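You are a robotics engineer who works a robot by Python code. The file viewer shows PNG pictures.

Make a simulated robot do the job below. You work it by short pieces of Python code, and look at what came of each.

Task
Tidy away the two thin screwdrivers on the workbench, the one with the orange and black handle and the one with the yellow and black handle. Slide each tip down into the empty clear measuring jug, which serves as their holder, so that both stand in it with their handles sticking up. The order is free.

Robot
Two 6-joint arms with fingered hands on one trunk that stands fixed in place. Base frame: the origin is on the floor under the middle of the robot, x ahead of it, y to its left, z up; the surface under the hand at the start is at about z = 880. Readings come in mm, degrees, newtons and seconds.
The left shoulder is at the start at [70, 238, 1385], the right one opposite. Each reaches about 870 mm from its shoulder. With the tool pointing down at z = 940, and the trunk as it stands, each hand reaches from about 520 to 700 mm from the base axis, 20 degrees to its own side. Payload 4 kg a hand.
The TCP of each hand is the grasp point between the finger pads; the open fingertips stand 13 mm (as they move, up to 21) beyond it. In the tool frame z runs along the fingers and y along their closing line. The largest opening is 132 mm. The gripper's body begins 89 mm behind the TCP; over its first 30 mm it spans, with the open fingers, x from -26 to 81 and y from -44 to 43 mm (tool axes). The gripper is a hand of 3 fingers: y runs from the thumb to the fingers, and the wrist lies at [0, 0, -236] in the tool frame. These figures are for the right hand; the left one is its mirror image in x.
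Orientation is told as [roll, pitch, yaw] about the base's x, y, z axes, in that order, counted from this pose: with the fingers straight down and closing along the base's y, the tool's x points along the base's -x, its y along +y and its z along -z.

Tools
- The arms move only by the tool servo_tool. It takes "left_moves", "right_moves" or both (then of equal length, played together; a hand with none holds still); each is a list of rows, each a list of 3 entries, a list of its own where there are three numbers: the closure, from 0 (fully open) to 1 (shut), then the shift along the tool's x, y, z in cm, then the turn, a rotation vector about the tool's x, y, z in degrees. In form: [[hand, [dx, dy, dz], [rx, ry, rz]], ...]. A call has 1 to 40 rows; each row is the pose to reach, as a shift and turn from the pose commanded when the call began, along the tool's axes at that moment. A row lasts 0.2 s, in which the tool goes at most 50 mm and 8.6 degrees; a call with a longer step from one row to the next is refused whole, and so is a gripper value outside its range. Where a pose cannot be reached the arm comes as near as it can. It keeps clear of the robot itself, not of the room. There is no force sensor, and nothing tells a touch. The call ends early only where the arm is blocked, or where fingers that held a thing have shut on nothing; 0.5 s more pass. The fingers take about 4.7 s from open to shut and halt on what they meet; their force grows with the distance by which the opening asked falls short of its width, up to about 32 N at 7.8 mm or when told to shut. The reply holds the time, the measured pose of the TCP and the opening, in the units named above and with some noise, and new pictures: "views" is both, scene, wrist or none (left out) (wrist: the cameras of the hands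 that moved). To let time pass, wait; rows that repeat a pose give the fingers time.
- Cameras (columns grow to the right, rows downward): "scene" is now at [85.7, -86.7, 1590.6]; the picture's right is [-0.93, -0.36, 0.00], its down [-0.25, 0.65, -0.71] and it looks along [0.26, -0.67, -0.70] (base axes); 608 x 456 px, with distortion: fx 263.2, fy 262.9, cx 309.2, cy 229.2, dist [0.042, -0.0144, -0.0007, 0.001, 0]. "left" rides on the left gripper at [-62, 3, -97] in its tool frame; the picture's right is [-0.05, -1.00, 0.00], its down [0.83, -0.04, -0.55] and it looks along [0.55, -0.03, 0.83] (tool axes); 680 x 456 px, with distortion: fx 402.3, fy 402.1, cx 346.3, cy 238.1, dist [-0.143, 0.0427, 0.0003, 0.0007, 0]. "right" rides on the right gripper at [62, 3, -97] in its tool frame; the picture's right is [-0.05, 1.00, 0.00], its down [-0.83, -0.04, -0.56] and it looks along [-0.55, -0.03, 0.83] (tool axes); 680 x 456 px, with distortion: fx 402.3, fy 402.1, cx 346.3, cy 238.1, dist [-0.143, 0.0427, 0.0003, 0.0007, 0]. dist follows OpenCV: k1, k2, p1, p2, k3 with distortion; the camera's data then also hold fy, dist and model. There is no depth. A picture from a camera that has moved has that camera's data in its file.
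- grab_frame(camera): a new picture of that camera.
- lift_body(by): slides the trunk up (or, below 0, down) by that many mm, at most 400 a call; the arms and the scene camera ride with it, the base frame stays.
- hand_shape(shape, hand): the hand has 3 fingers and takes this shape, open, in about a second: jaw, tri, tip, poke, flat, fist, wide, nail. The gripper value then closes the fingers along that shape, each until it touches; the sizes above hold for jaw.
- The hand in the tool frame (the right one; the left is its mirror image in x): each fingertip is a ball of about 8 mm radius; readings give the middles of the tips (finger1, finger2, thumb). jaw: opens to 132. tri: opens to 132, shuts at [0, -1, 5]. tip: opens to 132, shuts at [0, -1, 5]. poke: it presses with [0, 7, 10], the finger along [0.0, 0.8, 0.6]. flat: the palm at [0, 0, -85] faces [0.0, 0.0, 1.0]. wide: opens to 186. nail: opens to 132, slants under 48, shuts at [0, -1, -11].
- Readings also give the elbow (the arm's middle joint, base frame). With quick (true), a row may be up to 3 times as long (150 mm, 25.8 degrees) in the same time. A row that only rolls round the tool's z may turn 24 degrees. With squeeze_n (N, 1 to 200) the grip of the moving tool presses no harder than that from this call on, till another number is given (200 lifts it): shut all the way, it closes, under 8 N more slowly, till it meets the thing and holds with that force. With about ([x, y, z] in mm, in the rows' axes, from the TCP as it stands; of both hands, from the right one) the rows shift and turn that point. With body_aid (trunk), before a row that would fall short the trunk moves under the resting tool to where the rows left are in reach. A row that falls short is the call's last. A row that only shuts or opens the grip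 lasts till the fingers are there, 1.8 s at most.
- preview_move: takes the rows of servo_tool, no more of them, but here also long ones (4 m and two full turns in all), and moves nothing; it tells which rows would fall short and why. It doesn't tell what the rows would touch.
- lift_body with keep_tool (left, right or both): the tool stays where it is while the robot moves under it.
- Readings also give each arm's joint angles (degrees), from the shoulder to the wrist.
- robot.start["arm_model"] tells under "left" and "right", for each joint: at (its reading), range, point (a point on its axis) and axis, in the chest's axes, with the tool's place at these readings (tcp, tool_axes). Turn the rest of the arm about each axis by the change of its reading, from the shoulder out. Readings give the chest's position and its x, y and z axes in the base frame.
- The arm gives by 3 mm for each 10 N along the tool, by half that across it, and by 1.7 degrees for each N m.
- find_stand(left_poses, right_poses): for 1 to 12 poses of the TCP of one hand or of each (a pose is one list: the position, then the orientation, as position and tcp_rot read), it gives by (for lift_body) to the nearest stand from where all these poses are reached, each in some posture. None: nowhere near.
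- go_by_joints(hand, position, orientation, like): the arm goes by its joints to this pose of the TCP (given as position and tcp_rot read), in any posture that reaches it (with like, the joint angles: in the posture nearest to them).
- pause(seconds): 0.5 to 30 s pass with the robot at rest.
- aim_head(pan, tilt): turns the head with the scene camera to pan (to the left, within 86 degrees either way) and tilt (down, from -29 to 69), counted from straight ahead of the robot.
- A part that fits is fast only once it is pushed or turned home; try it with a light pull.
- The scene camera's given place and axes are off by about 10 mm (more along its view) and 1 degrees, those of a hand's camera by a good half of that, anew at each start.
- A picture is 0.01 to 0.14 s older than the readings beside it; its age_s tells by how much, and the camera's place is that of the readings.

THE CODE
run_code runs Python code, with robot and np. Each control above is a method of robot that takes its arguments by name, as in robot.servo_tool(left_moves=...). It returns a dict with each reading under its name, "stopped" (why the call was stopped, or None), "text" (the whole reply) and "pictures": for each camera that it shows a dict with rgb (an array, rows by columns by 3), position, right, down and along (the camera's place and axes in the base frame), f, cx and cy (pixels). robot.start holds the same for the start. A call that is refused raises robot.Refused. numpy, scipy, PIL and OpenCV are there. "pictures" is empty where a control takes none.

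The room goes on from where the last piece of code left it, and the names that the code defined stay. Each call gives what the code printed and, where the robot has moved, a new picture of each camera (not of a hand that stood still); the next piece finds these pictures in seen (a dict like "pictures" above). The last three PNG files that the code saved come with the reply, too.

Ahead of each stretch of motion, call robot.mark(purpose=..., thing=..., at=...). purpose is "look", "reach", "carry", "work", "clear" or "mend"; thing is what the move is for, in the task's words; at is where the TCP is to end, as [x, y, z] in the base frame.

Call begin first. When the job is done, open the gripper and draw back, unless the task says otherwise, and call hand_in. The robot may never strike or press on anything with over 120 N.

Request:
begin()

```text
The code runs in /workdir/runs/start0.
clock: 0.0
left_position: [313.5, 325.3, 1249.2]
left_tcp_rot: [0.0, 0.2, 0.1]
left_finger_gap: 131.9
left_shape: jaw
left_fingertips: [[-11.8, 74.2, 5.2], [12.3, 73.4, 5.3], [-0.1, -75.7, 3.8]]
left_joint angles: [11.9, 117.8, 0.0, 139.5, -62.3, 77.7, -46.5]
left_elbow: [68.4, 521.3, 1537.3]
right_position: [340.6, -428.3, 1319.4]
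right_tcp_rot: [0.0, 0.1, 0.0]
right_finger_gap: 131.8
right_shape: jaw
right_fingertips: [[11.5, 74.4, 4.6], [-12.0, 74.0, 5.5], [-0.6, -74.7, 4.0]]
right_joint angles: [30.9, 92.8, 0.0, 119.7, -71.3, 115.2, 123.1]
right_elbow: [87.6, -559.2, 1414.2]
trunk travel left (down, up): [-831.0, 109.0]
chest position: [1.9, 0.8, 1384.2]
chest axes: [[1.0, 0.0, -0.0013], [0.0, 1.0, 0.0003], [0.0013, -0.0003, 1.0]]
head pan, tilt: [-68.7, 44.4]
at 0 s; pictures: scene, right, left
```

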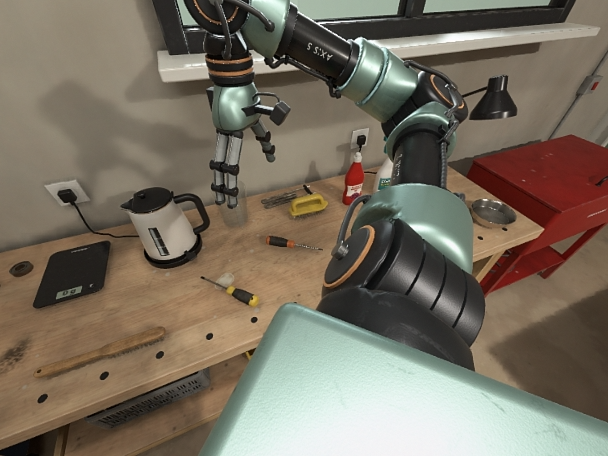

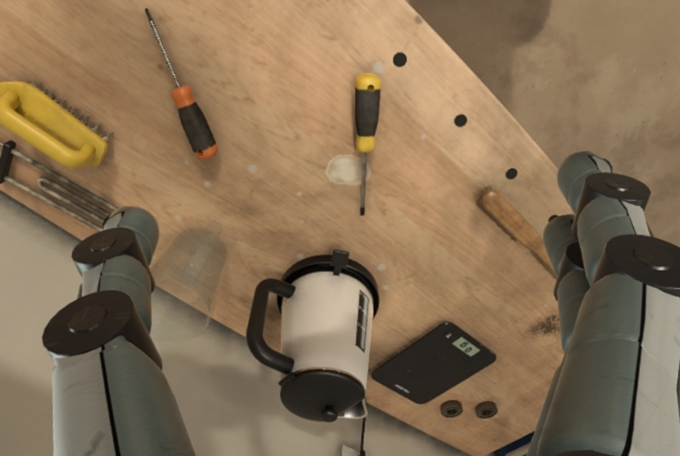

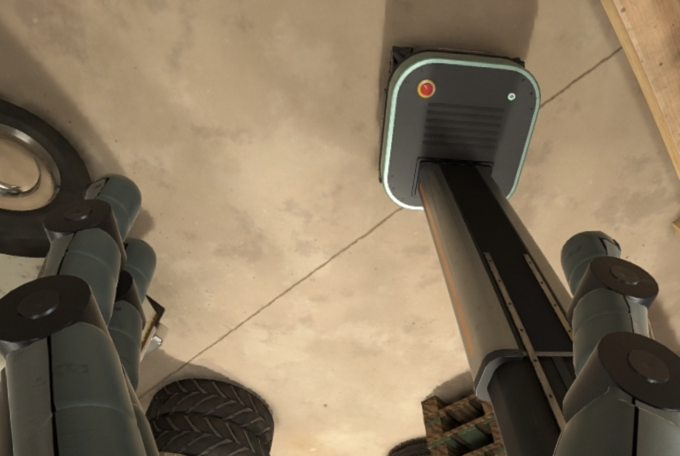

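```python
from PIL import Image
import cv2, json
S=robot.start
print(S.keys())
for k,p in S['pictures'].items():
    print(k,{a:(b if a!='rgb' else b.shape) for a,b in p.items()})
print(S['arm_model'])
def crop(p,box,name,sc=4):
    im=Image.fromarray(p['rgb'] if isinstance(p,dict) else p).crop(box)
    im=im.resize((im.width*sc,im.height*sc),Image.BICUBIC); im.save(name)
crop(S['pictures']['scene'],(160,150,360,320),'a.png',5)
crop(S['pictures']['right'],(100,180,300,380),'b.png',5)
crop(S['pictures']['right'],(120,0,420,230),'c.png',4)
```

```text
dict_keys(['stopped', 'text', 'clock', 'left_position', 'left_tcp_rot', 'left_finger_gap', 'left_shape', 'left_fingertips', 'left_joint angles', 'left_elbow', 'right_position', 'right_tcp_rot', 'right_finger_gap', 'right_shape', 'right_fingertips', 'right_joint angles', 'right_elbow', 'trunk travel left (down, up)', 'chest position', 'chest axes', 'head pan, tilt', 'pictures', 'arm_model'])
scene {'position': array([  85.7,  -86.7, 1590.6]), 'right': array([-0.9319, -0.3626,  0.0011]), 'down': array([-0.2546,  0.652 , -0.7142]), 'along': array([ 0.2583, -0.6659, -0.6999]), 'f': 263.2, 'cx': 309.2, 'cy': 229.2, 'fy': 262.9, 'dist': array([ 0.042 , -0.0144, -0.0007,  0.001 ,  0.    ]), 'model': 'radial', 'age_s': 0.102, 'rgb': (456, 608, 3)}
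right {'position': array([ 277.5, -426. , 1416.4]), 'right': array([5.040e-02, 9.988e-01, 1.000e-04]), 'down': array([ 0.8315, -0.0419,  0.554 ]), 'along': array([ 0.5534, -0.0277, -0.8325]), 'f': 402.3, 'cx': 346.3, 'cy': 238.1, 'fy': 402.1, 'dist': array([-0.143 ,  0.0427,  0.0003,  0.0007,  0.    ]), 'model': 'radial', 'age_s': 0.091, 'rgb': (456, 680, 3)}
left {'position': array([ 376.6,  328.2, 1344.9]), 'right': array([ 0.0519, -0.9986,  0.0015]), 'down': array([-0.8303, -0.0423,  0.5556]), 'along': array([-0.5549, -0.0301, -0.8314]), 'f': 402.3, 'cx': 346.3, 'cy': 238.1, 'fy': 402.1, 'dist': array([-0.143 ,  0.0427,  0.0003,  0.0007,  0.    ]), 'model': 'radial', 'age_s': 0.116, 'rgb': (456, 680, 3)}
{'left': {'at': [11.92, 117.82, 0.0, 139.51, -62.34, 77.68, -46.49], 'range': [[-66.0, 170.0], [-23.0, 147.0], [0.0, 0.0], [2.0, 144.0], [-164.0, 164.0], [-115.0, 115.0], [-172.0, 172.0]], 'point': [[68.2, 168.2, 0.5], [68.2, 238.0, 0.5], [58.8, 323.1, 44.3], [66.3, 521.6, 152.9], [158.3, 470.8, 145.1], [310.3, 326.5, 99.6], [310.4, 326.5, 44.6]], 'axis': [[0.0, -1.0, 0.0003], [0.9781, 0.0001, 0.2079], [0.0, 0.0, 0.0], [0.1839, 0.4665, -0.8652], [-0.7089, 0.6727, 0.212], [0.6885, 0.7253, 0.0009], [-0.0016, 0.0003, 1.0]], 'slides': [False, False, False, False, False, False, False], 'tcp': [310.7, 326.4, -136.7], 'tool_axes': [[-1.0, -0.0001, -0.0016], [-0.0001, 1.0, -0.0003], [0.0016, -0.0003, -1.0]]}, 'right': {'at': [30.87, 92.76, 0.0, 119.71, -71.3, 115.2, 123.15], 'range': [[-66.0, 170.0], [-23.0, 147.0], [0.0, 0.0], [2.0, 144.0], [-164.0, 164.0], [-115.0, 115.0], [-172.0, 172.0]], 'point': [[68.2, -167.5, 0.6], [68.2, -237.3, 0.6], [65.8, -333.4, 4.6], [85.9, -557.5, 29.3], [174.4, -533.4, 81.0], [336.8, -427.2, 172.4], [336.9, -427.3, 117.4]], 'axis': [[0.0, -1.0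, 0.0003], [-0.8577, -0.0001, -0.5142], [0.0, 0.0, 0.0], [-0.5136, 0.0485, 0.8566], [0.7572, 0.4951, 0.426], [-0.5469, 0.8372, -0.001], [0.0007, -0.0007, -1.0]], 'slides': [False, False, False, False, False, False, False], 'tcp': [337.0, -427.4, -63.9], 'tool_axes': [[-1.0, -0.0001, -0.0007], [-0.0001, 1.0, -0.0007], [0.0007, -0.0007, -1.0]]}}
at 0 s; pictures: a.png, b.png, c.png
```

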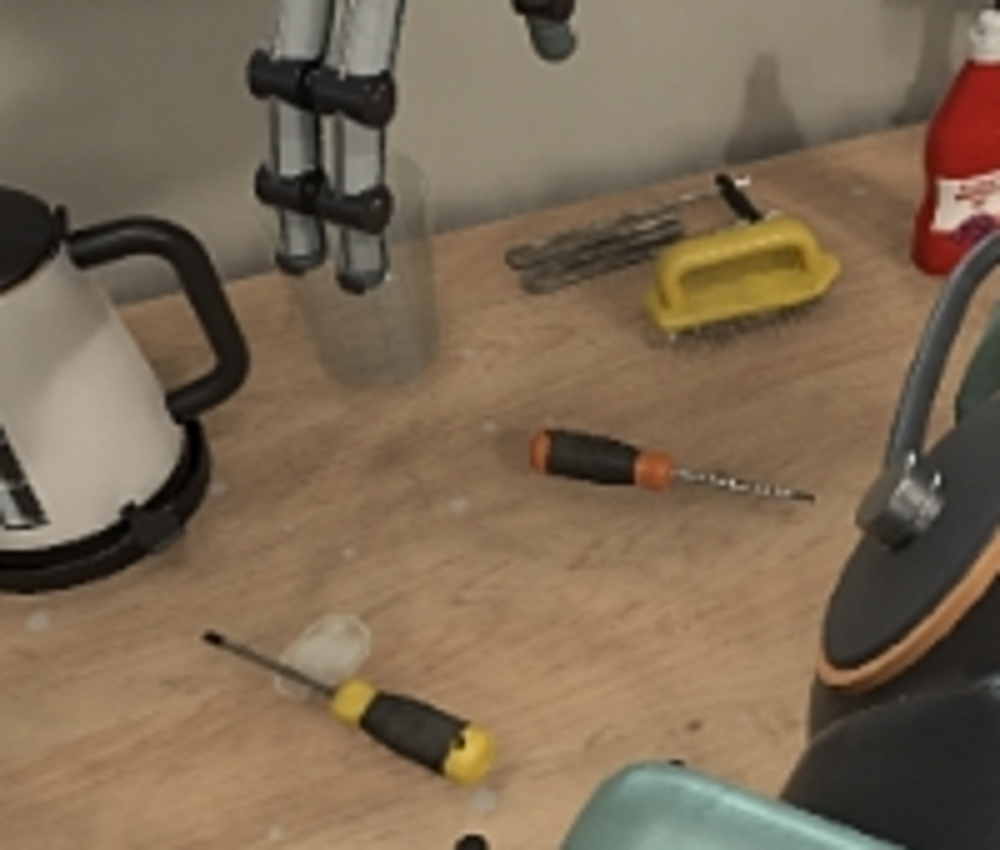

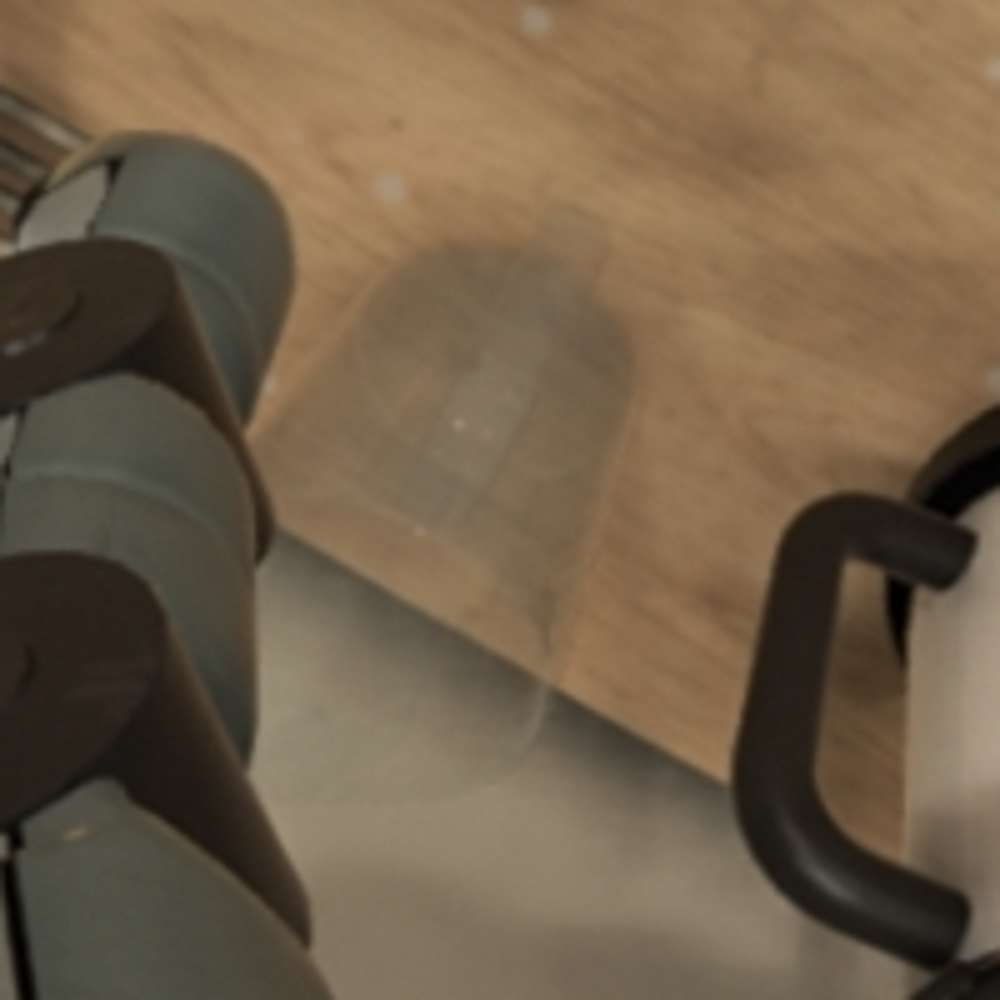

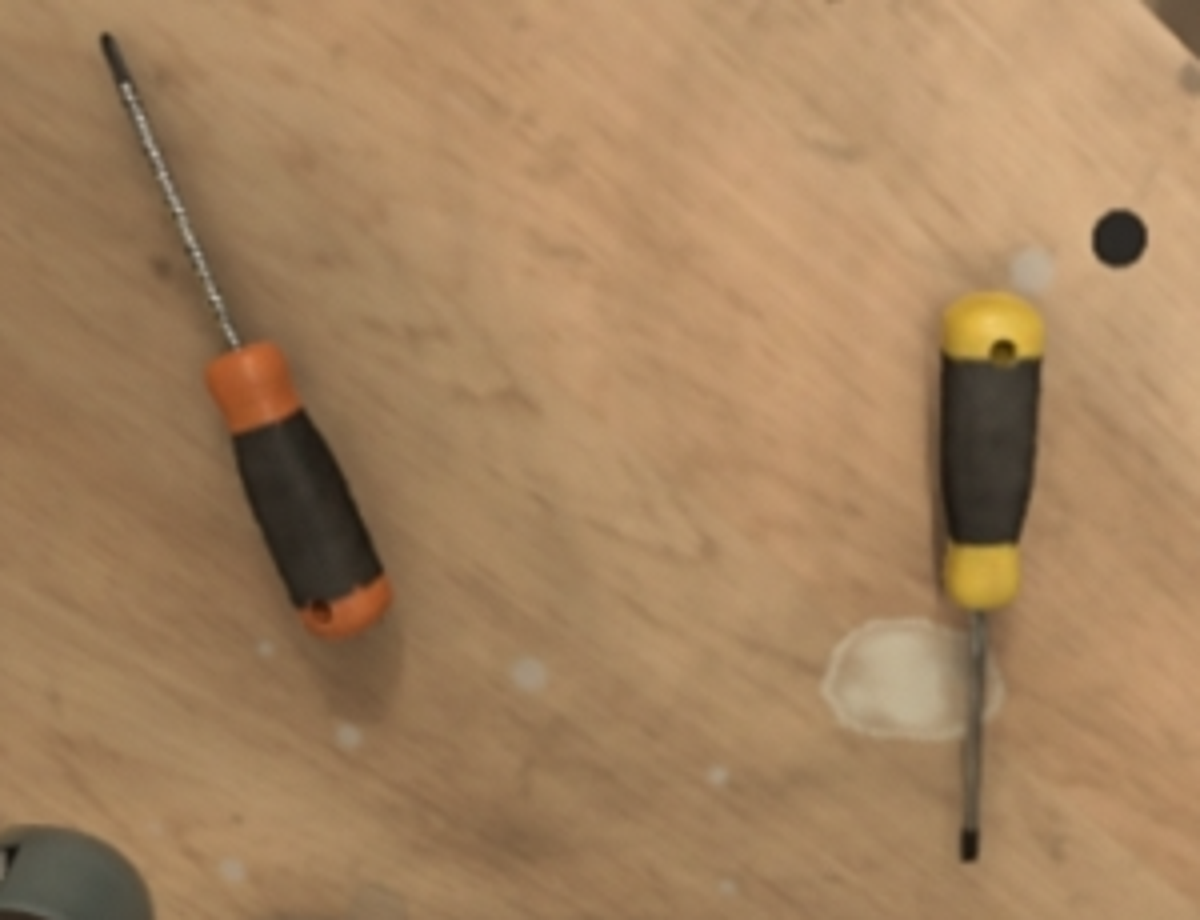

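```python
def K(p): return np.array([[p['f'],0,p['cx']],[0,p['fy'],p['cy']],[0,0,1.]])
def Rc(p): return np.array([p['right'],p['down'],p['along']]).T
def ray(p,uv):
    n=cv2.undistortPointsIter(np.array([[uv]],float),K(p),np.array(p['dist']),None,None,(3,50,1e-9))[0,0]
    d=Rc(p)@np.array([n[0],n[1],1]); return np.array(p['position']),d/np.linalg.norm(d)
def onz(p,uv,z):
    o,d=ray(p,uv); return o+d*(z-o[2])/d[2]
def proj(p,X):
    X=np.atleast_2d(np.array(X,float)); Y=(X-p['position'])@Rc(p)
    return cv2.projectPoints(Y,np.zeros(3),np.zeros(3),K(p),np.array(p['dist']))[0][:,0]
def tri(*obs):
    A=np.zeros((3,3));b=np.zeros(3);rs=[]
    for p,uv in obs:
        o,d=ray(p,uv);M=np.eye(3)-np.outer(d,d);A+=M;b+=M@o;rs.append((o,M))
    X=np.linalg.solve(A,b);return X,[round(float(np.linalg.norm(M@(X-o))),1) for o,M in rs]
np.set_printoptions(precision=1,suppress=True)
ps,pr=S['pictures']['scene'],S['pictures']['right']
A=lambda x,y:(160+x/5-.5,150+y/5-.5)
C=lambda x,y:(120+x/4-.5,y/4-.5)
B=lambda x,y:(100+x/5-.5,180+y/5-.5)
pairs={'ytip':(A(205,636),C(969,860)),'ybutt':(A(493,762),C(994,297)),'ycol':(A(335,695),C(980,608)),
'otip':(A(815,497),C(105,35)),'obutt':(A(531,450),C(355,632)),'ocol':(A(672,472),C(240,348)),
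'spot1':(A(483,800),C(1031,270)),'spot2':(A(458,505),C(529,674)),'spot3':(A(490,426),C(348,737)),'spot4':(A(349,552),C(718,776)),'spot5':(A(469,353),C(232,871))}
for k,(a,c) in pairs.items():
    print(k,tri((ps,a),(pr,c)),onz(pr,c,880),onz(ps,a,880))
fr=[robot.grab_frame(camera='right')['pictures']['right']['rgb'].astype(float) for i in range(8)]
avg=np.mean(fr,0)
def enh(img,box,name,sc=5):
    c=img[box[1]:box[3],box[0]:box[2]].astype(np.float32)
    c=cv2.resize(c,None,fx=sc,fy=sc,interpolation=cv2.INTER_CUBIC)
    bl=cv2.GaussianBlur(c,(0,0),8*sc)
    Image.fromarray(np.clip(128+(c-bl)*5,0,255).astype(np.uint8)).save(name)
enh(avg,(100,180,300,380),'b.png')
fs=[robot.grab_frame(camera='scene')['pictures']['scene']['rgb'].astype(float) for i in range(8)]
avs=np.mean(fs,0)
enh(avs,(190,160,280,250),'a.png',10)
```

```text
ytip (array([ 578.1, -418.1,  904.1]), [0.5, 0.5]) [ 591.6 -417.9  880. ] [ 596.  -429.7  880. ]
ybutt (array([ 374.1, -406. ,  899.5]), [4.6, 4.6]) [ 382.2 -403.4  880. ] [ 377.6 -416.3  880. ]
ycol (array([ 480. , -411.5,  902.1]), [0.2, 0.2]) [ 488.8 -410.9  880. ] [ 492.5 -422.   880. ]
otip (array([ 274.4, -679.8,  879.1]), [9.5, 9.5]) [ 282.1 -673.4  880. ] [ 267. -686.  880.]
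obutt (array([ 464.8, -623.6,  915.6]), [6.0, 6.0]) [ 484.4 -635.8  880. ] [ 478.3 -653.3  880. ]
ocol (array([ 369.1, -646.3,  905.2]), [8.2, 8.2]) [ 381.1 -653.1  880. ] [ 372.1 -671.   880. ]
spot1 (array([ 372.7, -392. ,  879.7]), [1.7, 1.7]) [ 374.2 -391.3  880. ] [ 370.9 -392.5  880. ]
spot2 (array([ 490.9, -569.1,  904.2]), [3.7, 3.7]) [ 505.  -574.8  880. ] [ 501.1 -586.6  880. ]
spot3 (array([ 503.3, -634.5,  915.7]), [5.8, 5.8]) [ 525.8 -648.1  880. ] [ 518.8 -664.2  880. ]
spot4 (array([ 535.4, -507.1,  904.7]), [2.2, 2.2]) [ 550.3 -510.6  880. ] [ 548.9 -522.3  880. ]
spot5 (array([ 544.7, -682.3,  932.8]), [5.7, 5.7]) [ 580.7 -709.7  880. ] [ 574.6 -730.   880. ]
at 0 s; pictures: b.png, a.png
```

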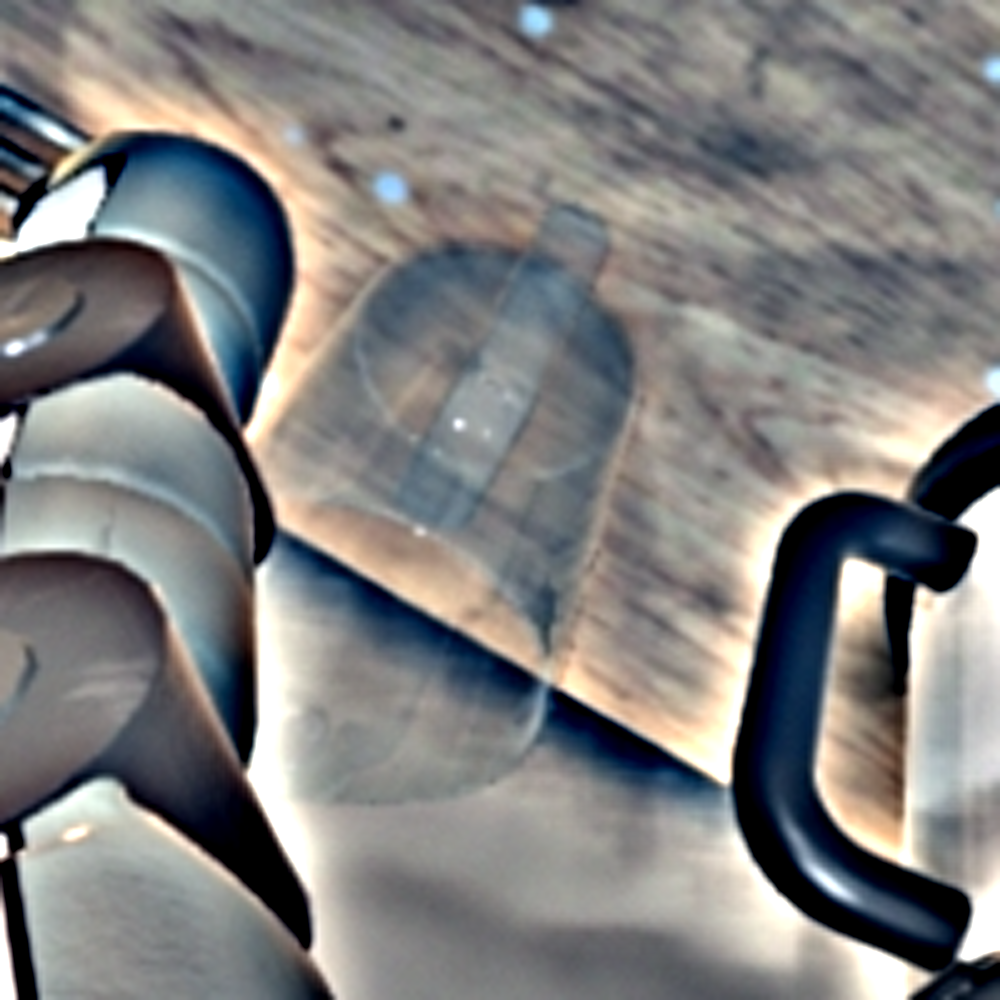

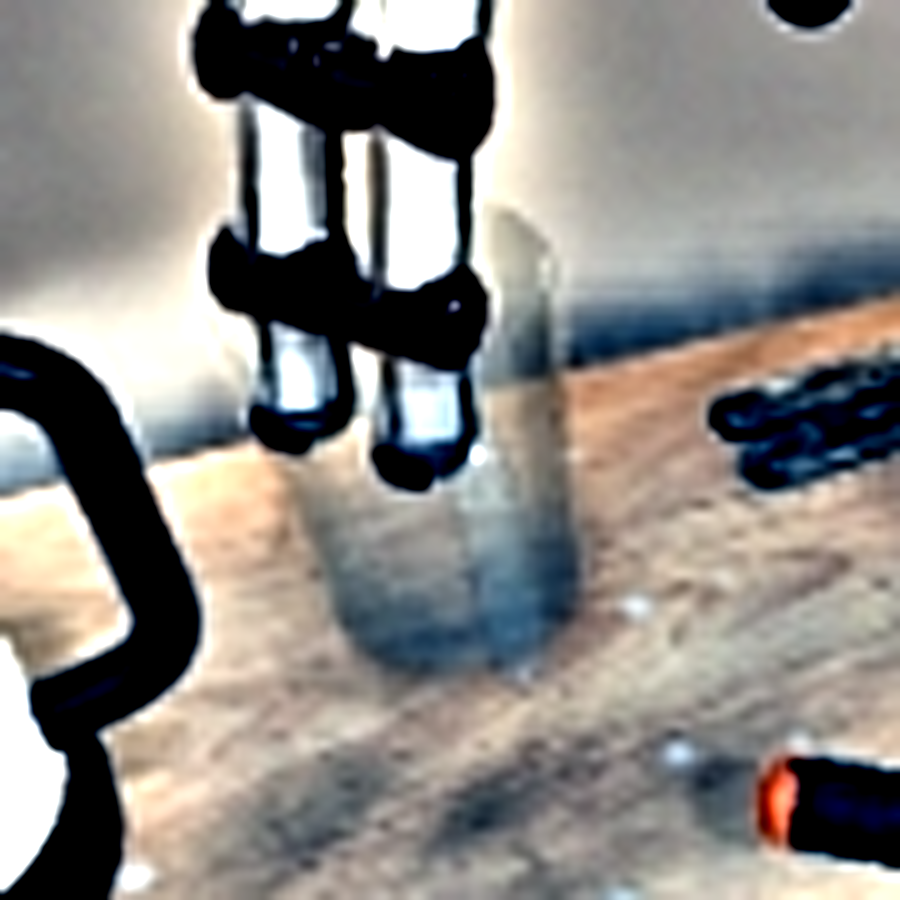

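```python
from scipy.optimize import least_squares
base=[B(*q) for q in [(480,243),(420,255),(380,290),(357,350),(375,405),(420,447),(540,481),(590,465),(634,385),(625,325)]]
rim=[B(*q) for q in [(548,690),(545,650),(500,585),(450,545),(400,520),(330,505),(400,803),(480,785),(530,745),(340,802)]]
def circ(P):
    P=np.array(P)[:,:2]
    r=least_squares(lambda v:np.linalg.norm(P-v[:2],axis=1)-v[2],[*P.mean(0),40]);return r.x,r.fun
for z in (870,880,890):print(z,circ([onz(pr,q,z) for q in base]))
for z in (980,1000,1020,1040,1060):print(z,circ([onz(pr,q,z) for q in rim]))
A2=lambda x,y:(190+x/10-.5,160+y/10-.5)
print(circ([onz(ps,A2(*q),880) for q in [(335,600),(360,650),(420,675),(490,670),(560,635),(582,580)]]))
for n,q in dict(kettle_handle_top=(254,345),kettle_base=(330,285),kettle_lid=(322,395)).items():
    print(n,[onz(pr,q,z) for z in (880,1000,1080,1120)])
print('kettle lid',tri((pr,(322,395)),(ps,(151,199))))
print('kettle handle corner',tri((pr,(254,345)),(ps,(196,198))))
print('back edge',onz(pr,(160,290),880),onz(pr,(245,337),880),onz(pr,(480,450),880),onz(pr,(5,195),880))
print('front edge',onz(pr,(410,0),880),onz(pr,(555,160),880))
for q in [(160,77),(300,60),(160,52),(590,30)]:
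    print(q,ray(ps,q)[1]*100)
```

```text
870 (array([ 658.8, -697. ,   49.3]), array([ 1.4, -0.3, -2.3, -0.1,  1.3,  0.4,  0.3, -0.6, -2. ,  1.9]))
880 (array([ 651.8, -692. ,   48.4]), array([ 1.4, -0.3, -2.3, -0.1,  1.2,  0.4,  0.3, -0.6, -2. ,  1.8]))
890 (array([ 644.8, -687.1,   47.5]), array([ 1.4, -0.3, -2.2, -0.1,  1.2,  0.4,  0.3, -0.6, -1.9,  1.8]))
980 (array([ 689.1, -722.4,   65.3]), array([-0.3,  1.6,  1. ,  0.8,  0.3, -2.1, -0.6, -1.6, -1.3,  2.2]))
1000 (array([ 670.3, -708.8,   62.3]), array([-0.2,  1.5,  1. ,  0.8,  0.2, -2. , -0.6, -1.5, -1.2,  2.1]))
1020 (array([ 651.4, -695.3,   59.4]), array([-0.2,  1.4,  0.9,  0.8,  0.2, -1.9, -0.6, -1.4, -1.1,  2. ]))
1040 (array([ 632.5, -681.7,   56.4]), array([-0.2,  1.3,  0.9,  0.7,  0.2, -1.8, -0.5, -1.4, -1.1,  1.9]))
1060 (array([ 613.7, -668.1,   53.4]), array([-0.2,  1.3,  0.8,  0.7,  0.2, -1.7, -0.5, -1.3, -1. ,  1.8]))
(array([ 644. , -711.3,   48.5]), array([ 1.2, -1.4, -0.4,  0.4,  1.4, -1.3]))
kettle_handle_top [array([ 879.9, -640.1,  880. ]), array([ 745.2, -592.2, 1000. ]), array([ 655.3, -560.3, 1080. ]), array([ 610.4, -544.3, 1120. ])]
kettle_base [array([ 730.6, -477.1,  880. ]), array([ 629.2, -465.7, 1000. ]), array([ 561.7, -458.1, 1080. ]), array([ 527.9, -454.2, 1120. ])]
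kettle_lid [array([1051.2, -519.2,  880. ]), array([ 878.1, -498.3, 1000. ]), array([ 762.7, -484.4, 1080. ]), array([ 705. , -477.5, 1120. ])]
kettle lid (array([ 711. , -478.2, 1122.7]), [5.6, 5.6])
kettle handle corner (array([ 627.5, -550.4, 1104.5]), [0.2, 0.2])
back edge [ 730.2 -788.   880. ] [ 856.3 -653.6  880. ] [1335.2 -119.9  880. ] [ 520.7 -999.1  880. ]
front edge [ 296.6 -350.9  880. ] [ 511.4 -129.9  880. ]
(160, 77) [ 72.1 -65.3 -23.2]
(300, 60) [ 38.2 -90.  -20.9]
(160, 52) [ 71.5 -67.7 -17.5]
(590, 30) [-32.  -94.1 -10.9]
at 0 s; pictures: none, as the robot has not moved
```

```python
from scipy.spatial.transform import Rotation as Ro, Slerp
M=S['arm_model']['right']
R0=np.diag([-1.,1,-1])
def Rrpy(r): return Ro.from_euler('xyz',r,degrees=True).as_matrix()@R0
def rpy(R): return Ro.from_matrix(R@R0.T).as_euler('xyz',degrees=True)
CH=np.array(S['chest position']);CA=np.array(S['chest axes']).T
def fk(q,dz=0,pts=False):
    R=np.eye(3);t=np.zeros(3);P=[]
    for i in range(7):
        p=np.array(M['point'][i]);P.append(R@p+t)
        a=np.array(M['axis'][i])
        if np.linalg.norm(a)<.5: continue
        Ri=Ro.from_rotvec(a/np.linalg.norm(a)*np.radians(q[i]-M['at'][i])).as_matrix()
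        t=t+R@(p-Ri@p);R=R@Ri
    c=CH+[0,0,dz]
    X=c+CA@(R@np.array(M['tcp'])+t);RR=CA@R@np.array(M['tool_axes']).T
    if pts: return X,RR,[c+CA@p for p in P]
    return X,RR
idx=[0,1,3,4,5,6]
lo=np.array([r[0] for r in M['range']]);hi=np.array([r[1] for r in M['range']])
def ik(X,R,q0,dz=0):
    def f(v):
        q=np.zeros(7);q[idx]=v;x,r=fk(q,dz)
        return np.r_[x-X,300*Ro.from_matrix(r@R.T).as_rotvec()]
    r=least_squares(f,np.array(q0,float)[idx],method='lm');q=np.zeros(7);q[idx]=r.x
    return q,np.linalg.norm(r.fun)
def ori(yaw,tilt,roll=0): # tilt: tool z leans from straight down toward heading yaw
    return Ro.from_euler('z',yaw,degrees=True).as_matrix()@Ro.from_euler('x',roll,degrees=True).as_matrix()@Ro.from_euler('y',-tilt,degrees=True).as_matrix()@R0
def seg(X0,Ra,X1,Rb,n):
    s=Slerp([0,1],Ro.from_matrix([Ra,Rb]))
    return [(np.array(X0)+(np.array(X1)-X0)*t,s(t).as_matrix()) for t in np.linspace(0,1,n+1)[1:]]
def track(path,q,dz=0,every=1):
    for i,(X,R) in enumerate(path):
        q,e=ik(X,R,q,dz)
        if i%every==every-1 or i==len(path)-1: print(X,q,round(e,1),'elbow',fk(q,dz,True)[2][3],'LIM' if ((q<lo-.01)|(q>hi+.01)).any() else '')
    return q
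q0=np.array(S['right_joint angles']);X0=np.array(S['right_position']);Ra=Rrpy(S['right_tcp_rot'])
print(fk(q0)[0],X0)
gy=np.array([418,-406,897.]);Ry=ori(-4,18)
q1=track(seg(X0,Ra,gy,Ry,6),q0)
J=np.array([651,-693,0.])
for yaw in (-45,-30,-15,0,15):
    print('yaw',yaw)
    q2=track(seg(gy,Ry,J+[0,0,1200],ori(yaw,58),9),q1,every=3)
    q3=track(seg(J+[0,0,1200],ori(yaw,58),J+[0,0,1040],ori(yaw,55),4),q2,every=2)
```

```text
[ 338.8 -426.7 1320. ] [ 340.6 -428.3 1319.4]
[ 353.5 -424.6 1249. ] [ 19.8  90.    0.  122.6 -80.6 106.5 124.5] 20.2 elbow [  98.2 -557.1 1394.7] 
[ 366.4 -420.9 1178.6] [  6.   90.    0.  124.8 -89.9  93.6 126.2] 29.3 elbow [  99.8 -557.1 1387.7] 
[ 379.3 -417.1 1108.2] [  -8.4   90.     0.   125.5 -100.4   79.3  128.7] 26.1 elbow [  99.6 -557.1 1380.2] 
[ 392.2 -413.4 1037.8] [ -22.5   90.     0.   124.3 -111.7   63.7  132.4] 10.3 elbow [  97.7 -557.1 1373.1] 
[ 405.1 -409.7  967.4] [ -18.5   61.4    0.   119.2 -131.    73.8  120. ] 0.0 elbow [  49.7 -518.  1229.7] 
[ 418. -406.  897.] [ -16.    42.9    0.   109.8 -144.7   71.7  108.3] 0.0 elbow [  34.2 -454.5 1150.5] 
yaw -45
[ 495.7 -501.7  998. ] [  -9.9   59.4    0.   107.8 -142.7   65.3  126.6] 0.0 elbow [  71.5 -512.4 1218.7] 
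[ 573.3 -597.3 1099. ] [   7.8   57.9    0.    96.6 -151.    67.2  129. ] 0.0 elbow [ 122.9 -508.  1219.8] 
[ 651. -693. 1200.] [  35.1   46.3    0.    74.1 -170.5   63.6  123.4] 0.0 elbow [ 222.  -468.1 1220.5] LIM
[ 651. -693. 1120.] [  30.6   43.     0.    68.3 -173.2   55.3  126.1] 0.0 elbow [ 215.1 -455.1 1197.9] LIM
[ 651. -693. 1040.] [  29.9   38.4    0.    57.8 -177.2   45.3  127.4] 0.0 elbow [ 221.  -435.8 1181.8] LIM
yaw -30
[ 495.7 -501.7  998. ] [ -12.7   64.     0.   106.9 -136.7   58.9  123. ] 0.0 elbow [  68.4 -524.5 1240.8] 
[ 573.3 -597.3 1099. ] [   1.8   66.4    0.    95.2 -137.4   55.2  122.2] 0.0 elbow [ 104.  -530.2 1257.1] 
[ 651. -693. 1200.] [  29.7   54.6    0.    73.8 -148.2   53.8  108.8] 0.0 elbow [ 188.  -497.8 1238. ] 
[ 651. -693. 1120.] [  25.8   50.1    0.    68.  -150.4   45.9  107.9] 0.0 elbow [ 186.4 -482.4 1212.4] 
[ 651. -693. 1040.] [  26.    44.3    0.    57.5 -152.    37.1  103.3] 0.0 elbow [ 197.6 -460.2 1191.4] 
yaw -15
[ 495.7 -501.7  998. ] [ -15.1   68.     0.   105.5 -130.1   52.9  118. ] 0.0 elbow [  67.7 -533.8 1261. ] 
[ 573.3 -597.3 1099. ] [  -2.7   72.7    0.    91.7 -121.2   44.8  108.7] 0.0 elbow [  95.4 -542.6 1288.1] 
[ 651. -693. 1200.] [  29.3   59.2    0.    67.  -122.7   48.3   83. ] 0.0 elbow [ 176.6 -511.8 1256. ] 
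[ 651. -693. 1120.] [  26.3   54.1    0.    60.8 -122.3   41.8   77.3] 0.0 elbow [ 180.1 -496.2 1229.4] 
[ 651. -693. 1040.] [  28.1   47.7    0.    49.1 -119.4   35.6   65.5] 0.0 elbow [ 198.3 -473.5 1208.3] 
yaw 0
[ 495.7 -501.7  998. ] [ -16.9   71.2    0.   103.6 -122.8   47.9  111. ] 0.0 elbow [  68.6 -540.  1277.1] 
[ 573.3 -597.3 1099. ] [  -2.9   74.3    0.    86.1 -102.6   41.5   86.3] 0.0 elbow [  95.6 -545.1 1296.4] 
[ 651. -693. 1200.] [  38.4   58.2    0.    52.3 -103.2   55.3   50.8] 0.0 elbow [ 198.5 -509.  1270.8] 
[ 651. -693. 1120.] [  36.4   53.7    0.    44.5 -100.8   50.4   41.7] 0.0 elbow [ 206.8 -494.8 1249.4] 
[ 651. -693. 1040.] [ 43.9  47.4   0.   24.6 -98.   46.9  23.5] 0.0 elbow [ 242.  -472.6 1249.1] 
yaw 15
[ 495.7 -501.7  998. ] [ -17.8   73.1    0.   101.4 -114.8   44.8  101.8] 0.0 elbow [  70.1 -543.3 1286.8] 
[ 573.3 -597.3 1099. ] [  3.   70.8   0.   78.4 -89.5  48.3  63.2] 0.0 elbow [ 105.5 -539.3 1281.2] 
[ 651. -693. 1200.] [  72.5   52.7    0.    10.7 -110.5   69.8   13. ] 2.4 elbow [ 264.6 -491.4 1354.7] 
[ 651. -693. 1120.] [  62.5   50.9    0.    10.7 -102.8   64.2    8.2] 12.6 elbow [ 263.1 -485.5 1318. ] 
[ 651. -693. 1040.] [ 53.9  48.4   0.   10.7 -96.3  58.    3.7] 29.9 elbow [ 259.9 -476.  1283.4]
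at 0 s; pictures: none, as the robot has not moved
```

```python
Z180=np.diag([-1.,-1,1])
print('yellow',onz(pr,C(994,297),896),onz(pr,C(980,608),893),onz(pr,C(969,860),890))
print('orange',onz(pr,C(355,632),896),onz(pr,C(240,348),893),onz(pr,C(105,35),890))
go=np.array([438,-638,897.]);Rog=ori(191,15)@Z180
for dz in (0,-80):
    print('dz',dz)
    qa,e=ik(gy,Ry,q1,dz);print('yellow grasp',qa,e)
    qb=track(seg(gy,Ry,J+[0,0,1200],ori(-20,58),9),qa,dz,every=9)
    qc=track(seg(J+[0,0,1200],ori(-20,58),J+[0,0,1040],ori(-20,55),4),qb,dz,every=4)
    qd=track(seg(J+[-60,20,1090],ori(-20,55),go+[0,0,100],Rog,8),qc,dz,every=2)
    qd=track([(go,Rog)],qd,dz)
    qe=track(seg(go+[0,0,100],Rog,J+[0,0,1200],ori(-30,58)@Z180,12),qd,dz,every=2)
    track([(J+[0,0,1040],ori(-30,55)@Z180)],qe,dz)
def rows(path,Xc,Rc_,g):
    out=[]
    for i,(X,R) in enumerate(path):
        gi=g[i] if hasattr(g,'__len__') else g
        out.append([float(gi),(Rc_.T@(X-Xc)/10).tolist(),np.degrees(Ro.from_matrix(Rc_.T@R).as_rotvec()).tolist()])
    return out
pre=gy-Ry[:,2]*110
path=seg(X0,Ra,np.array([420,-412,1180.]),ori(-2,3),4)+seg(np.array([420,-412,1180.]),ori(-2,3),pre,Ry,5)
r=robot.preview_move(right_moves=rows(path,X0,Ra,0));print(r['text'])
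track(path,q0)
```

```text
yellow [ 379.1 -404.   896. ] [ 483.7 -411.2  893. ] [ 585.7 -418.   890. ]
orange [ 478.3 -629.5  896. ] [ 378.6 -647.6  893. ] [ 282.  -668.8  890. ]
dz 0
yellow grasp [ -16.    42.9    0.   109.8 -144.7   71.7  108.3] 1.1012007700820244e-13
[ 651. -693. 1200.] [  28.6   58.2    0.    70.1 -131.3   49.1   93. ] 0.0 elbow [ 177.1 -509.1 1250.8] 
[ 651. -693. 1040.] [  26.5   46.9    0.    52.9 -130.4   34.8   79.2] 0.0 elbow [ 194.7 -470.5 1202. ] 
[ 552.8 -664.2 1066.8] [   4.9   67.4    0.    77.8 -117.8   52.5   91.7] 0.0 elbow [ 110.4 -532.4 1264.4] 
[ 514.5 -655.5 1043.5] [  15.4   61.6    0.    71.8 -122.1   75.7   77.6] 0.0 elbow [ 139.5 -518.5 1245.6] 
[ 476.2 -646.8 1020.2] [  26.5   53.6    0.    62.7 -135.5   95.1   64.1] 0.0 elbow [ 181.9 -494.4 1227.7] 
[ 438. -638.  997.] [  35.6   45.8    0.    50.7 -153.8  106.9   50. ] 0.0 elbow [ 224.6 -466.4 1220.4] 
[ 438. -638.  897.] [  43.4   38.9    0.    24.3 -163.    87.    44.5] 0.0 elbow [ 263.2 -437.9 1224. ] 
[ 473.5 -647.2 1030.8] [  36.7   42.1    0.    58.7 -168.1  106.4   32.1] 0.0 elbow [ 236.3 -451.3 1211.8] LIM
[ 509.  -656.3 1064.7] [  35.    40.2    0.    67.4 -177.1  102.    13.9] 0.0 elbow [ 235.1 -443.5 1201.4] LIM
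[ 544.5 -665.5 1098.5] [  31.8   41.     0.    75.2 -179.9   93.8   -3.7] 0.0 elbow [ 223.1 -446.9 1195. ] LIM
[ 580.  -674.7 1132.3] [  28.3   44.9    0.    80.4 -175.9   82.1  -21. ] 0.0 elbow [ 204.3 -462.6 1198.8] LIM
[ 615.5 -683.8 1166.2] [  26.3   50.6    0.    80.8 -165.5   67.5  -40.8] 0.0 elbow [ 187.1 -484.3 1215.6] LIM
[ 651. -693. 1200.] [  29.7   54.6    0.    73.8 -148.2   53.8  -71.2] 0.0 elbow [ 188.  -497.8 1238. ] 
[ 651. -693. 1040.] [  26.    44.2    0.    57.5 -152.    37.1  -76.7] 0.0 elbow [ 197.6 -460.2 1191.3] 
dz -80
yellow grasp [ -17.7   61.1    0.   120.2 -132.8   72.8  121.7] 1.661697296074555e-13
[ 651. -693. 1200.] [-32.9 120.7   0.   71.1 -63.1  10.3 103.1] 0.0 elbow [ 184.  -512.2 1425.9] 
[ 651. -693. 1040.] [ -62.6  127.1    0.    63.3  282.7   -9.8 -227.7] 0.0 elbow [ 255.4 -492.3 1367. ] LIM
[ 552.8 -664.2 1066.8] [ -22.1  102.     0.    82.2  274.5   32.7 -259.9] 0.0 elbow [ 122.9 -550.1 1355.3] LIM
[ 514.5 -655.5 1043.5] [ -32.9  112.7    0.    75.8  298.4   42.9 -280. ] 0.0 elbow [ 162.5 -532.2 1392.4] LIM
[ 476.2 -646.8 1020.2] [ -46.   122.3    0.    67.6  313.7   54.8 -294.4] 0.0 elbow [ 214.1 -507.4 1402.3] LIM
[ 438. -638.  997.] [ -60.   130.3    0.    58.4  322.    67.3 -305. ] 0.0 elbow [ 264.6 -481.  1382.6] LIM
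[ 438. -638.  897.] [ -81.2  135.4    0.    47.6  338.5   59.5 -312. ] 0.0 elbow [ 300.3 -461.5 1310. ] LIM
[ 473.5 -647.2 1030.8] [ -55.6  135.2    0.    64.2  307.9   62.9 -311.7] 0.0 elbow [ 274.6 -462.4 1408.6] LIM
[ 509.  -656.3 1064.7] [ -50.5  137.6    0.    71.4  291.8   57.2 -317.6] 0.0 elbow [ 271.8 -452.7 1432. ] LIM
[ 544.5 -665.5 1098.5] [ -45.2  137.     0.    78.3  273.6   51.  -323.8] 0.0 elbow [ 257.3 -455.2 1448.7] LIM
[ 580.  -674.7 1132.3] [ -39.7  133.2    0.    82.9  255.3   44.1 -333. ] 0.0 elbow [ 233.1 -470.4 1454.4] LIM
[ 615.5 -683.8 1166.2] [ -34.9  127.6    0.    82.7  242.6   33.5 -349.3] 0.0 elbow [ 206.3 -490.6 1447.9] LIM
[ 651. -693. 1200.] [ -33.9  124.4    0.    74.8  252.3   16.1 -383.4] 0.0 elbow [ 196.1 -500.9 1438.4] LIM
[ 651. -693. 1040.] [ -61.8  130.1    0.    67.2  177.7   10.  -294.2] 0.0 elbow [ 266.3 -481.6 1375.9] LIM
right hand would fall short: row 6, 7, 8, 9 (row 6: the arm can't take that pose from this posture; short by 23.0 mm and 2.0 degrees; the last pose is in reach with the trunk moved by 50.0 mm; with body_aid the robot looks for a place from which the rows are in reach)
right fingertips at the last pose, as now bent (base frame): [[378.0, -329.0, 994.0], [401.0, -330.0, 1002.0], [379.0, -478.0, 999.0]]
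[ 360.5 -424.2 1284.6] [ 28.1  85.4   0.  120.1 -79.2 115.7 124.2] 0.0 elbow [ 108.6 -556.  1375.9] LIM
[ 380.3 -420.1 1249.7] [ 26.   77.    0.  120.1 -88.  117.5 124.4] 0.0 elbow [ 128.5 -548.9 1333. ] LIM
[ 400.1 -416.1 1214.8] [ 24.2  68.4   0.  119.2 -97.7 119.6 122.9] 0.0 elbow [ 145.8 -534.5 1289.2] LIM
[ 420. -412. 1180.] [  22.6   60.1    0.   117.4 -107.9  121.   119.7] 0.0 elbow [ 159.  -514.4 1248.5] LIM
[ 412.8 -410.3 1144.3] [   8.3   73.4    0.   121.7 -103.2  100.8  123.2] 0.0 elbow [ 112.9 -543.8 1298.5] 
[ 405.6 -408.7 1108.6] [  -8.    90.     0.   124.4 -100.2   76.9  128.4] 4.9 elbow [  99.7 -557.1 1380.4] 
[ 398.5 -407.  1073. ] [ -15.7   90.     0.   125.9 -107.6   69.7  132.6] 11.7 elbow [  98.8 -557.1 1376.5] 
[ 391.3 -405.3 1037.3] [ -24.    90.     0.   127.  -116.6   62.   137.8] 14.1 elbow [  97.3 -557.1 1372.4] 
[ 384.1 -403.6 1001.6] [ -32.8   90.     0.   127.2 -127.4   54.1  144.5] 11.6 elbow [  95.1 -557.1 1368.4]
at 0 s; pictures: scene
```

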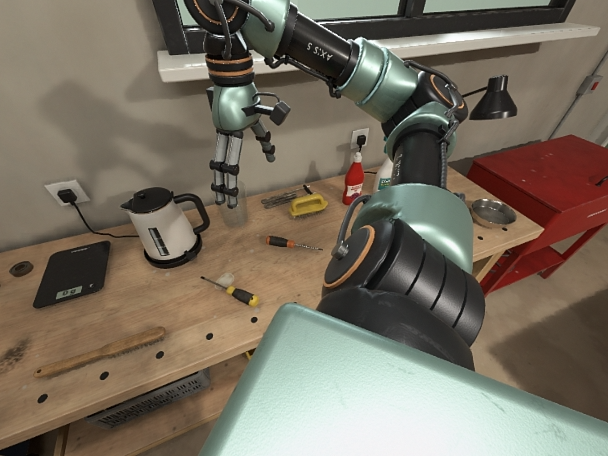

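```python
def resample(path,mm=40,deg=7.5,ease=True,nmin=1):
    # path: dense list of (X,R) including the start
    s=[0]
    for (a,Ra_),(b,Rb_) in zip(path[:-1],path[1:]):
        s.append(s[-1]+max(np.linalg.norm(b-a)/mm,np.degrees(Ro.from_matrix(Ra_.T@Rb_).magnitude())/deg,1e-6))
    s=np.array(s);L=s[-1]
    n=max(nmin,int(np.ceil(L+(2 if ease else 0))))
    w=np.ones(n)
    if ease and n>=3:
        w[0]=w[-1]=.35
        if n>=5: w[1]=w[-2]=.7
    t=np.minimum(np.cumsum(w)/w.sum()*L,L)
    P=np.array([p[0] for p in path]);sl=Slerp(s,Ro.from_matrix([p[1] for p in path]))
    return [(np.array([np.interp(u,s,P[:,k]) for k in range(3)]),sl(u).as_matrix()) for u in t]
def jpath(Xa,Ra_,Xb,Rb_,qa,qb,n=40):
    qa,_=ik(Xa,Ra_,qa);qb,_=ik(Xb,Rb_,qb)
    return [fk(qa+(qb-qa)*t) for t in np.linspace(0,1,n)]
Ry=ori(-4,16)
pre=np.array([408,-406,990.])
qp,e=ik(pre,Ry,q1);print(qp,e)
dense=[fk(q0+(qp-q0)*t) for t in np.linspace(0,1,40)]
off=X0-dense[0][0]
dense=[(X+off*(1-i/39),R) for i,(X,R) in enumerate(dense)]
path=resample(dense)
for X,R in path: print(X,rpy(R))
r=robot.preview_move(right_moves=rows(path,X0,Ra,0));print(r['text'])
```

```text
[ -19.3   67.7    0.   122.1 -128.    71.6  125.5] 3.346072935597558e-13
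[ 348.8 -427.8 1308.6] [-0.  -0.5 -0.4]
[ 364.4 -426.8 1286.4] [ 0.1 -1.5 -1.1]
[ 384.  -425.3 1253. ] [ 0.1 -3.  -2. ]
[ 400.3 -423.6 1217.9] [ 0.2 -4.7 -2.8]
[ 413.1 -421.8 1181.4] [ 0.2 -6.4 -3.5]
[ 421.8 -419.6 1143.7] [ 0.2 -8.1 -4. ]
[ 426.2 -417.1 1105.3] [  0.2 -10.   -4.3]
[ 425.7 -414.1 1066.7] [  0.2 -11.9  -4.4]
[ 420.  -410.5 1028.6] [  0.1 -13.9  -4.4]
[ 412.7 -407.6 1002.6] [  0.  -15.3  -4.2]
[ 408. -406.  990.] [  0. -16.  -4.]
every row is in reach
right fingertips at the last pose, as now bent (base frame): [[402.0, -331.0, 983.0], [425.0, -333.0, 989.0], [403.0, -481.0, 987.0]]
at 0 s; pictures: scene
```

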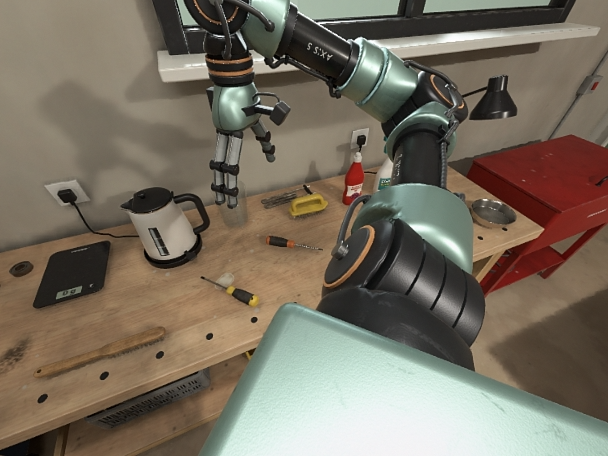

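```python
cmd=[X0.copy(),Ra.copy()]
def go_(path,g,**kw):
    r=robot.servo_tool(right_moves=rows(path,cmd[0],cmd[1],g),**kw)
    cmd[0],cmd[1]=path[-1][0].copy(),path[-1][1].copy()
    print('stopped',r['stopped'])
    for k in ('clock','right_position','right_tcp_rot','right_finger_gap','right_fingertips','right_joint angles','chest position'): print(k,r[k])
    print('cmd',cmd[0],rpy(cmd[1]))
    return r
robot.mark(purpose='reach',thing='screwdriver with the yellow and black handle',at=[414,-406,902])
r1=go_(path,np.minimum(np.arange(1,len(path)+1)*0.045,0.48))
print(r1['text'])
```

```text
stopped None
clock 2.9
right_position [407.2, -404.9, 990.0]
right_tcp_rot [0.0, -16.1, -3.8]
right_finger_gap 59.3
right_fingertips [[12.0, 38.1, 4.7], [-11.1, 36.9, 5.3], [-0.1, -39.2, 3.8]]
right_joint angles [-43.4, 111.8, 0.0, 123.0, -124.1, 35.4, 157.7]
chest position [1.7, 0.7, 1384.2]
cmd [ 408. -406.  990.] [  0. -16.  -4.]
clock: 2.9
left_position: [313.0, 325.1, 1249.3]
left_tcp_rot: [0.0, 0.2, 0.1]
left_finger_gap: 131.9
left_shape: jaw
left_fingertips: [[-11.8, 74.2, 5.2], [12.3, 73.4, 5.3], [-0.1, -75.7, 3.8]]
left_joint angles: [12.0, 117.8, 0.0, 139.6, -62.3, 77.7, -46.4]
left_elbow: [68.4, 521.3, 1537.3]
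right_position: [407.2, -404.9, 990.0]
right_tcp_rot: [0.0, -16.1, -3.8]
right_finger_gap: 59.3
right_shape: jaw
right_fingertips: [[12.0, 38.1, 4.7], [-11.1, 36.9, 5.3], [-0.1, -39.2, 3.8]]
right_joint angles: [-43.4, 111.8, 0.0, 123.0, -124.1, 35.4, 157.7]
right_elbow: [174.3, -533.6, 1451.6]
right joints allow a turn about the tool's z of: [10.0, -330.0]
trunk travel left (down, up): [-831.0, 109.0]
chest position: [1.7, 0.7, 1384.2]
chest axes: [[1.0, 0.0, -0.0012], [0.0, 1.0, 0.0004], [0.0012, -0.0004, 1.0]]
head pan, tilt: [-68.7, 44.4]
at 3 s; pictures: scene, right
```

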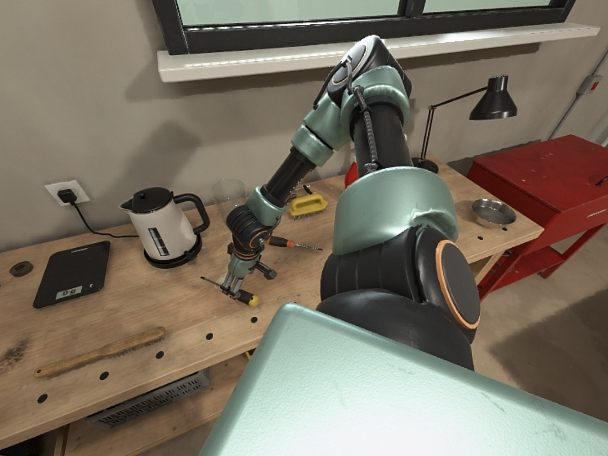

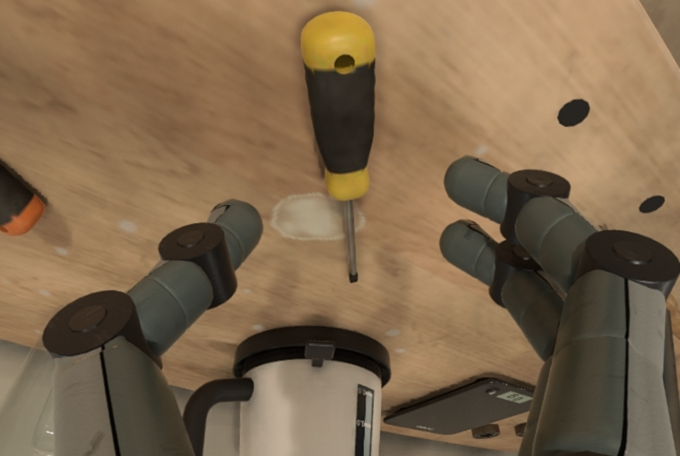

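```python
def avgpic(cam,n=6):
    ps_=[robot.grab_frame(camera=cam)['pictures'][cam] for i in range(n)]
    p=dict(ps_[0]);p['avg']=np.mean([q['rgb'].astype(float) for q in ps_],0);p['rgb']=p['avg'].round().astype(np.uint8)
    for k in ('position','right','down','along'): p[k]=np.mean([q[k] for q in ps_],0)
    return p
pr1=avgpic('right');ps1=avgpic('scene')
crop(pr1,(0,0,680,456),'a.png',2)
Image.fromarray(avg.round().astype(np.uint8)).resize((1360,912),Image.BICUBIC).save('b.png')
enh(ps1['avg'],(190,160,280,250),'c.png',10)
qn=np.array(r1['right_joint angles'])
print(fk(qn)[0])
qg=track(seg(pre,Ry,np.array([414,-406,900.]),Ry,4),qn)
```

```text
[ 405.3 -402.3  991. ]
[ 409.5 -406.   967.5] [ -51.6  120.5    0.   119.4 -131.6   26.9  170.9] 0.0 elbow [ 216.3 -512.7 1462.2] 
[ 411. -406.  945.] [ -58.5  126.9    0.   116.5 -142.9   22.   186.6] 0.0 elbow [ 249.8 -492.8 1459.9] LIM
[ 412.5 -406.   922.5] [ -64.6  132.2    0.   113.4 -156.1   19.4  203.7] 0.0 elbow [ 277.5 -473.9 1450.1] LIM
[ 414. -406.  900.] [ -70.3  136.8    0.   110.  -169.1   18.3  220.3] 0.0 elbow [ 300.  -456.1 1435.4] LIM
at 3 s; pictures: a.png, b.png, c.png
```

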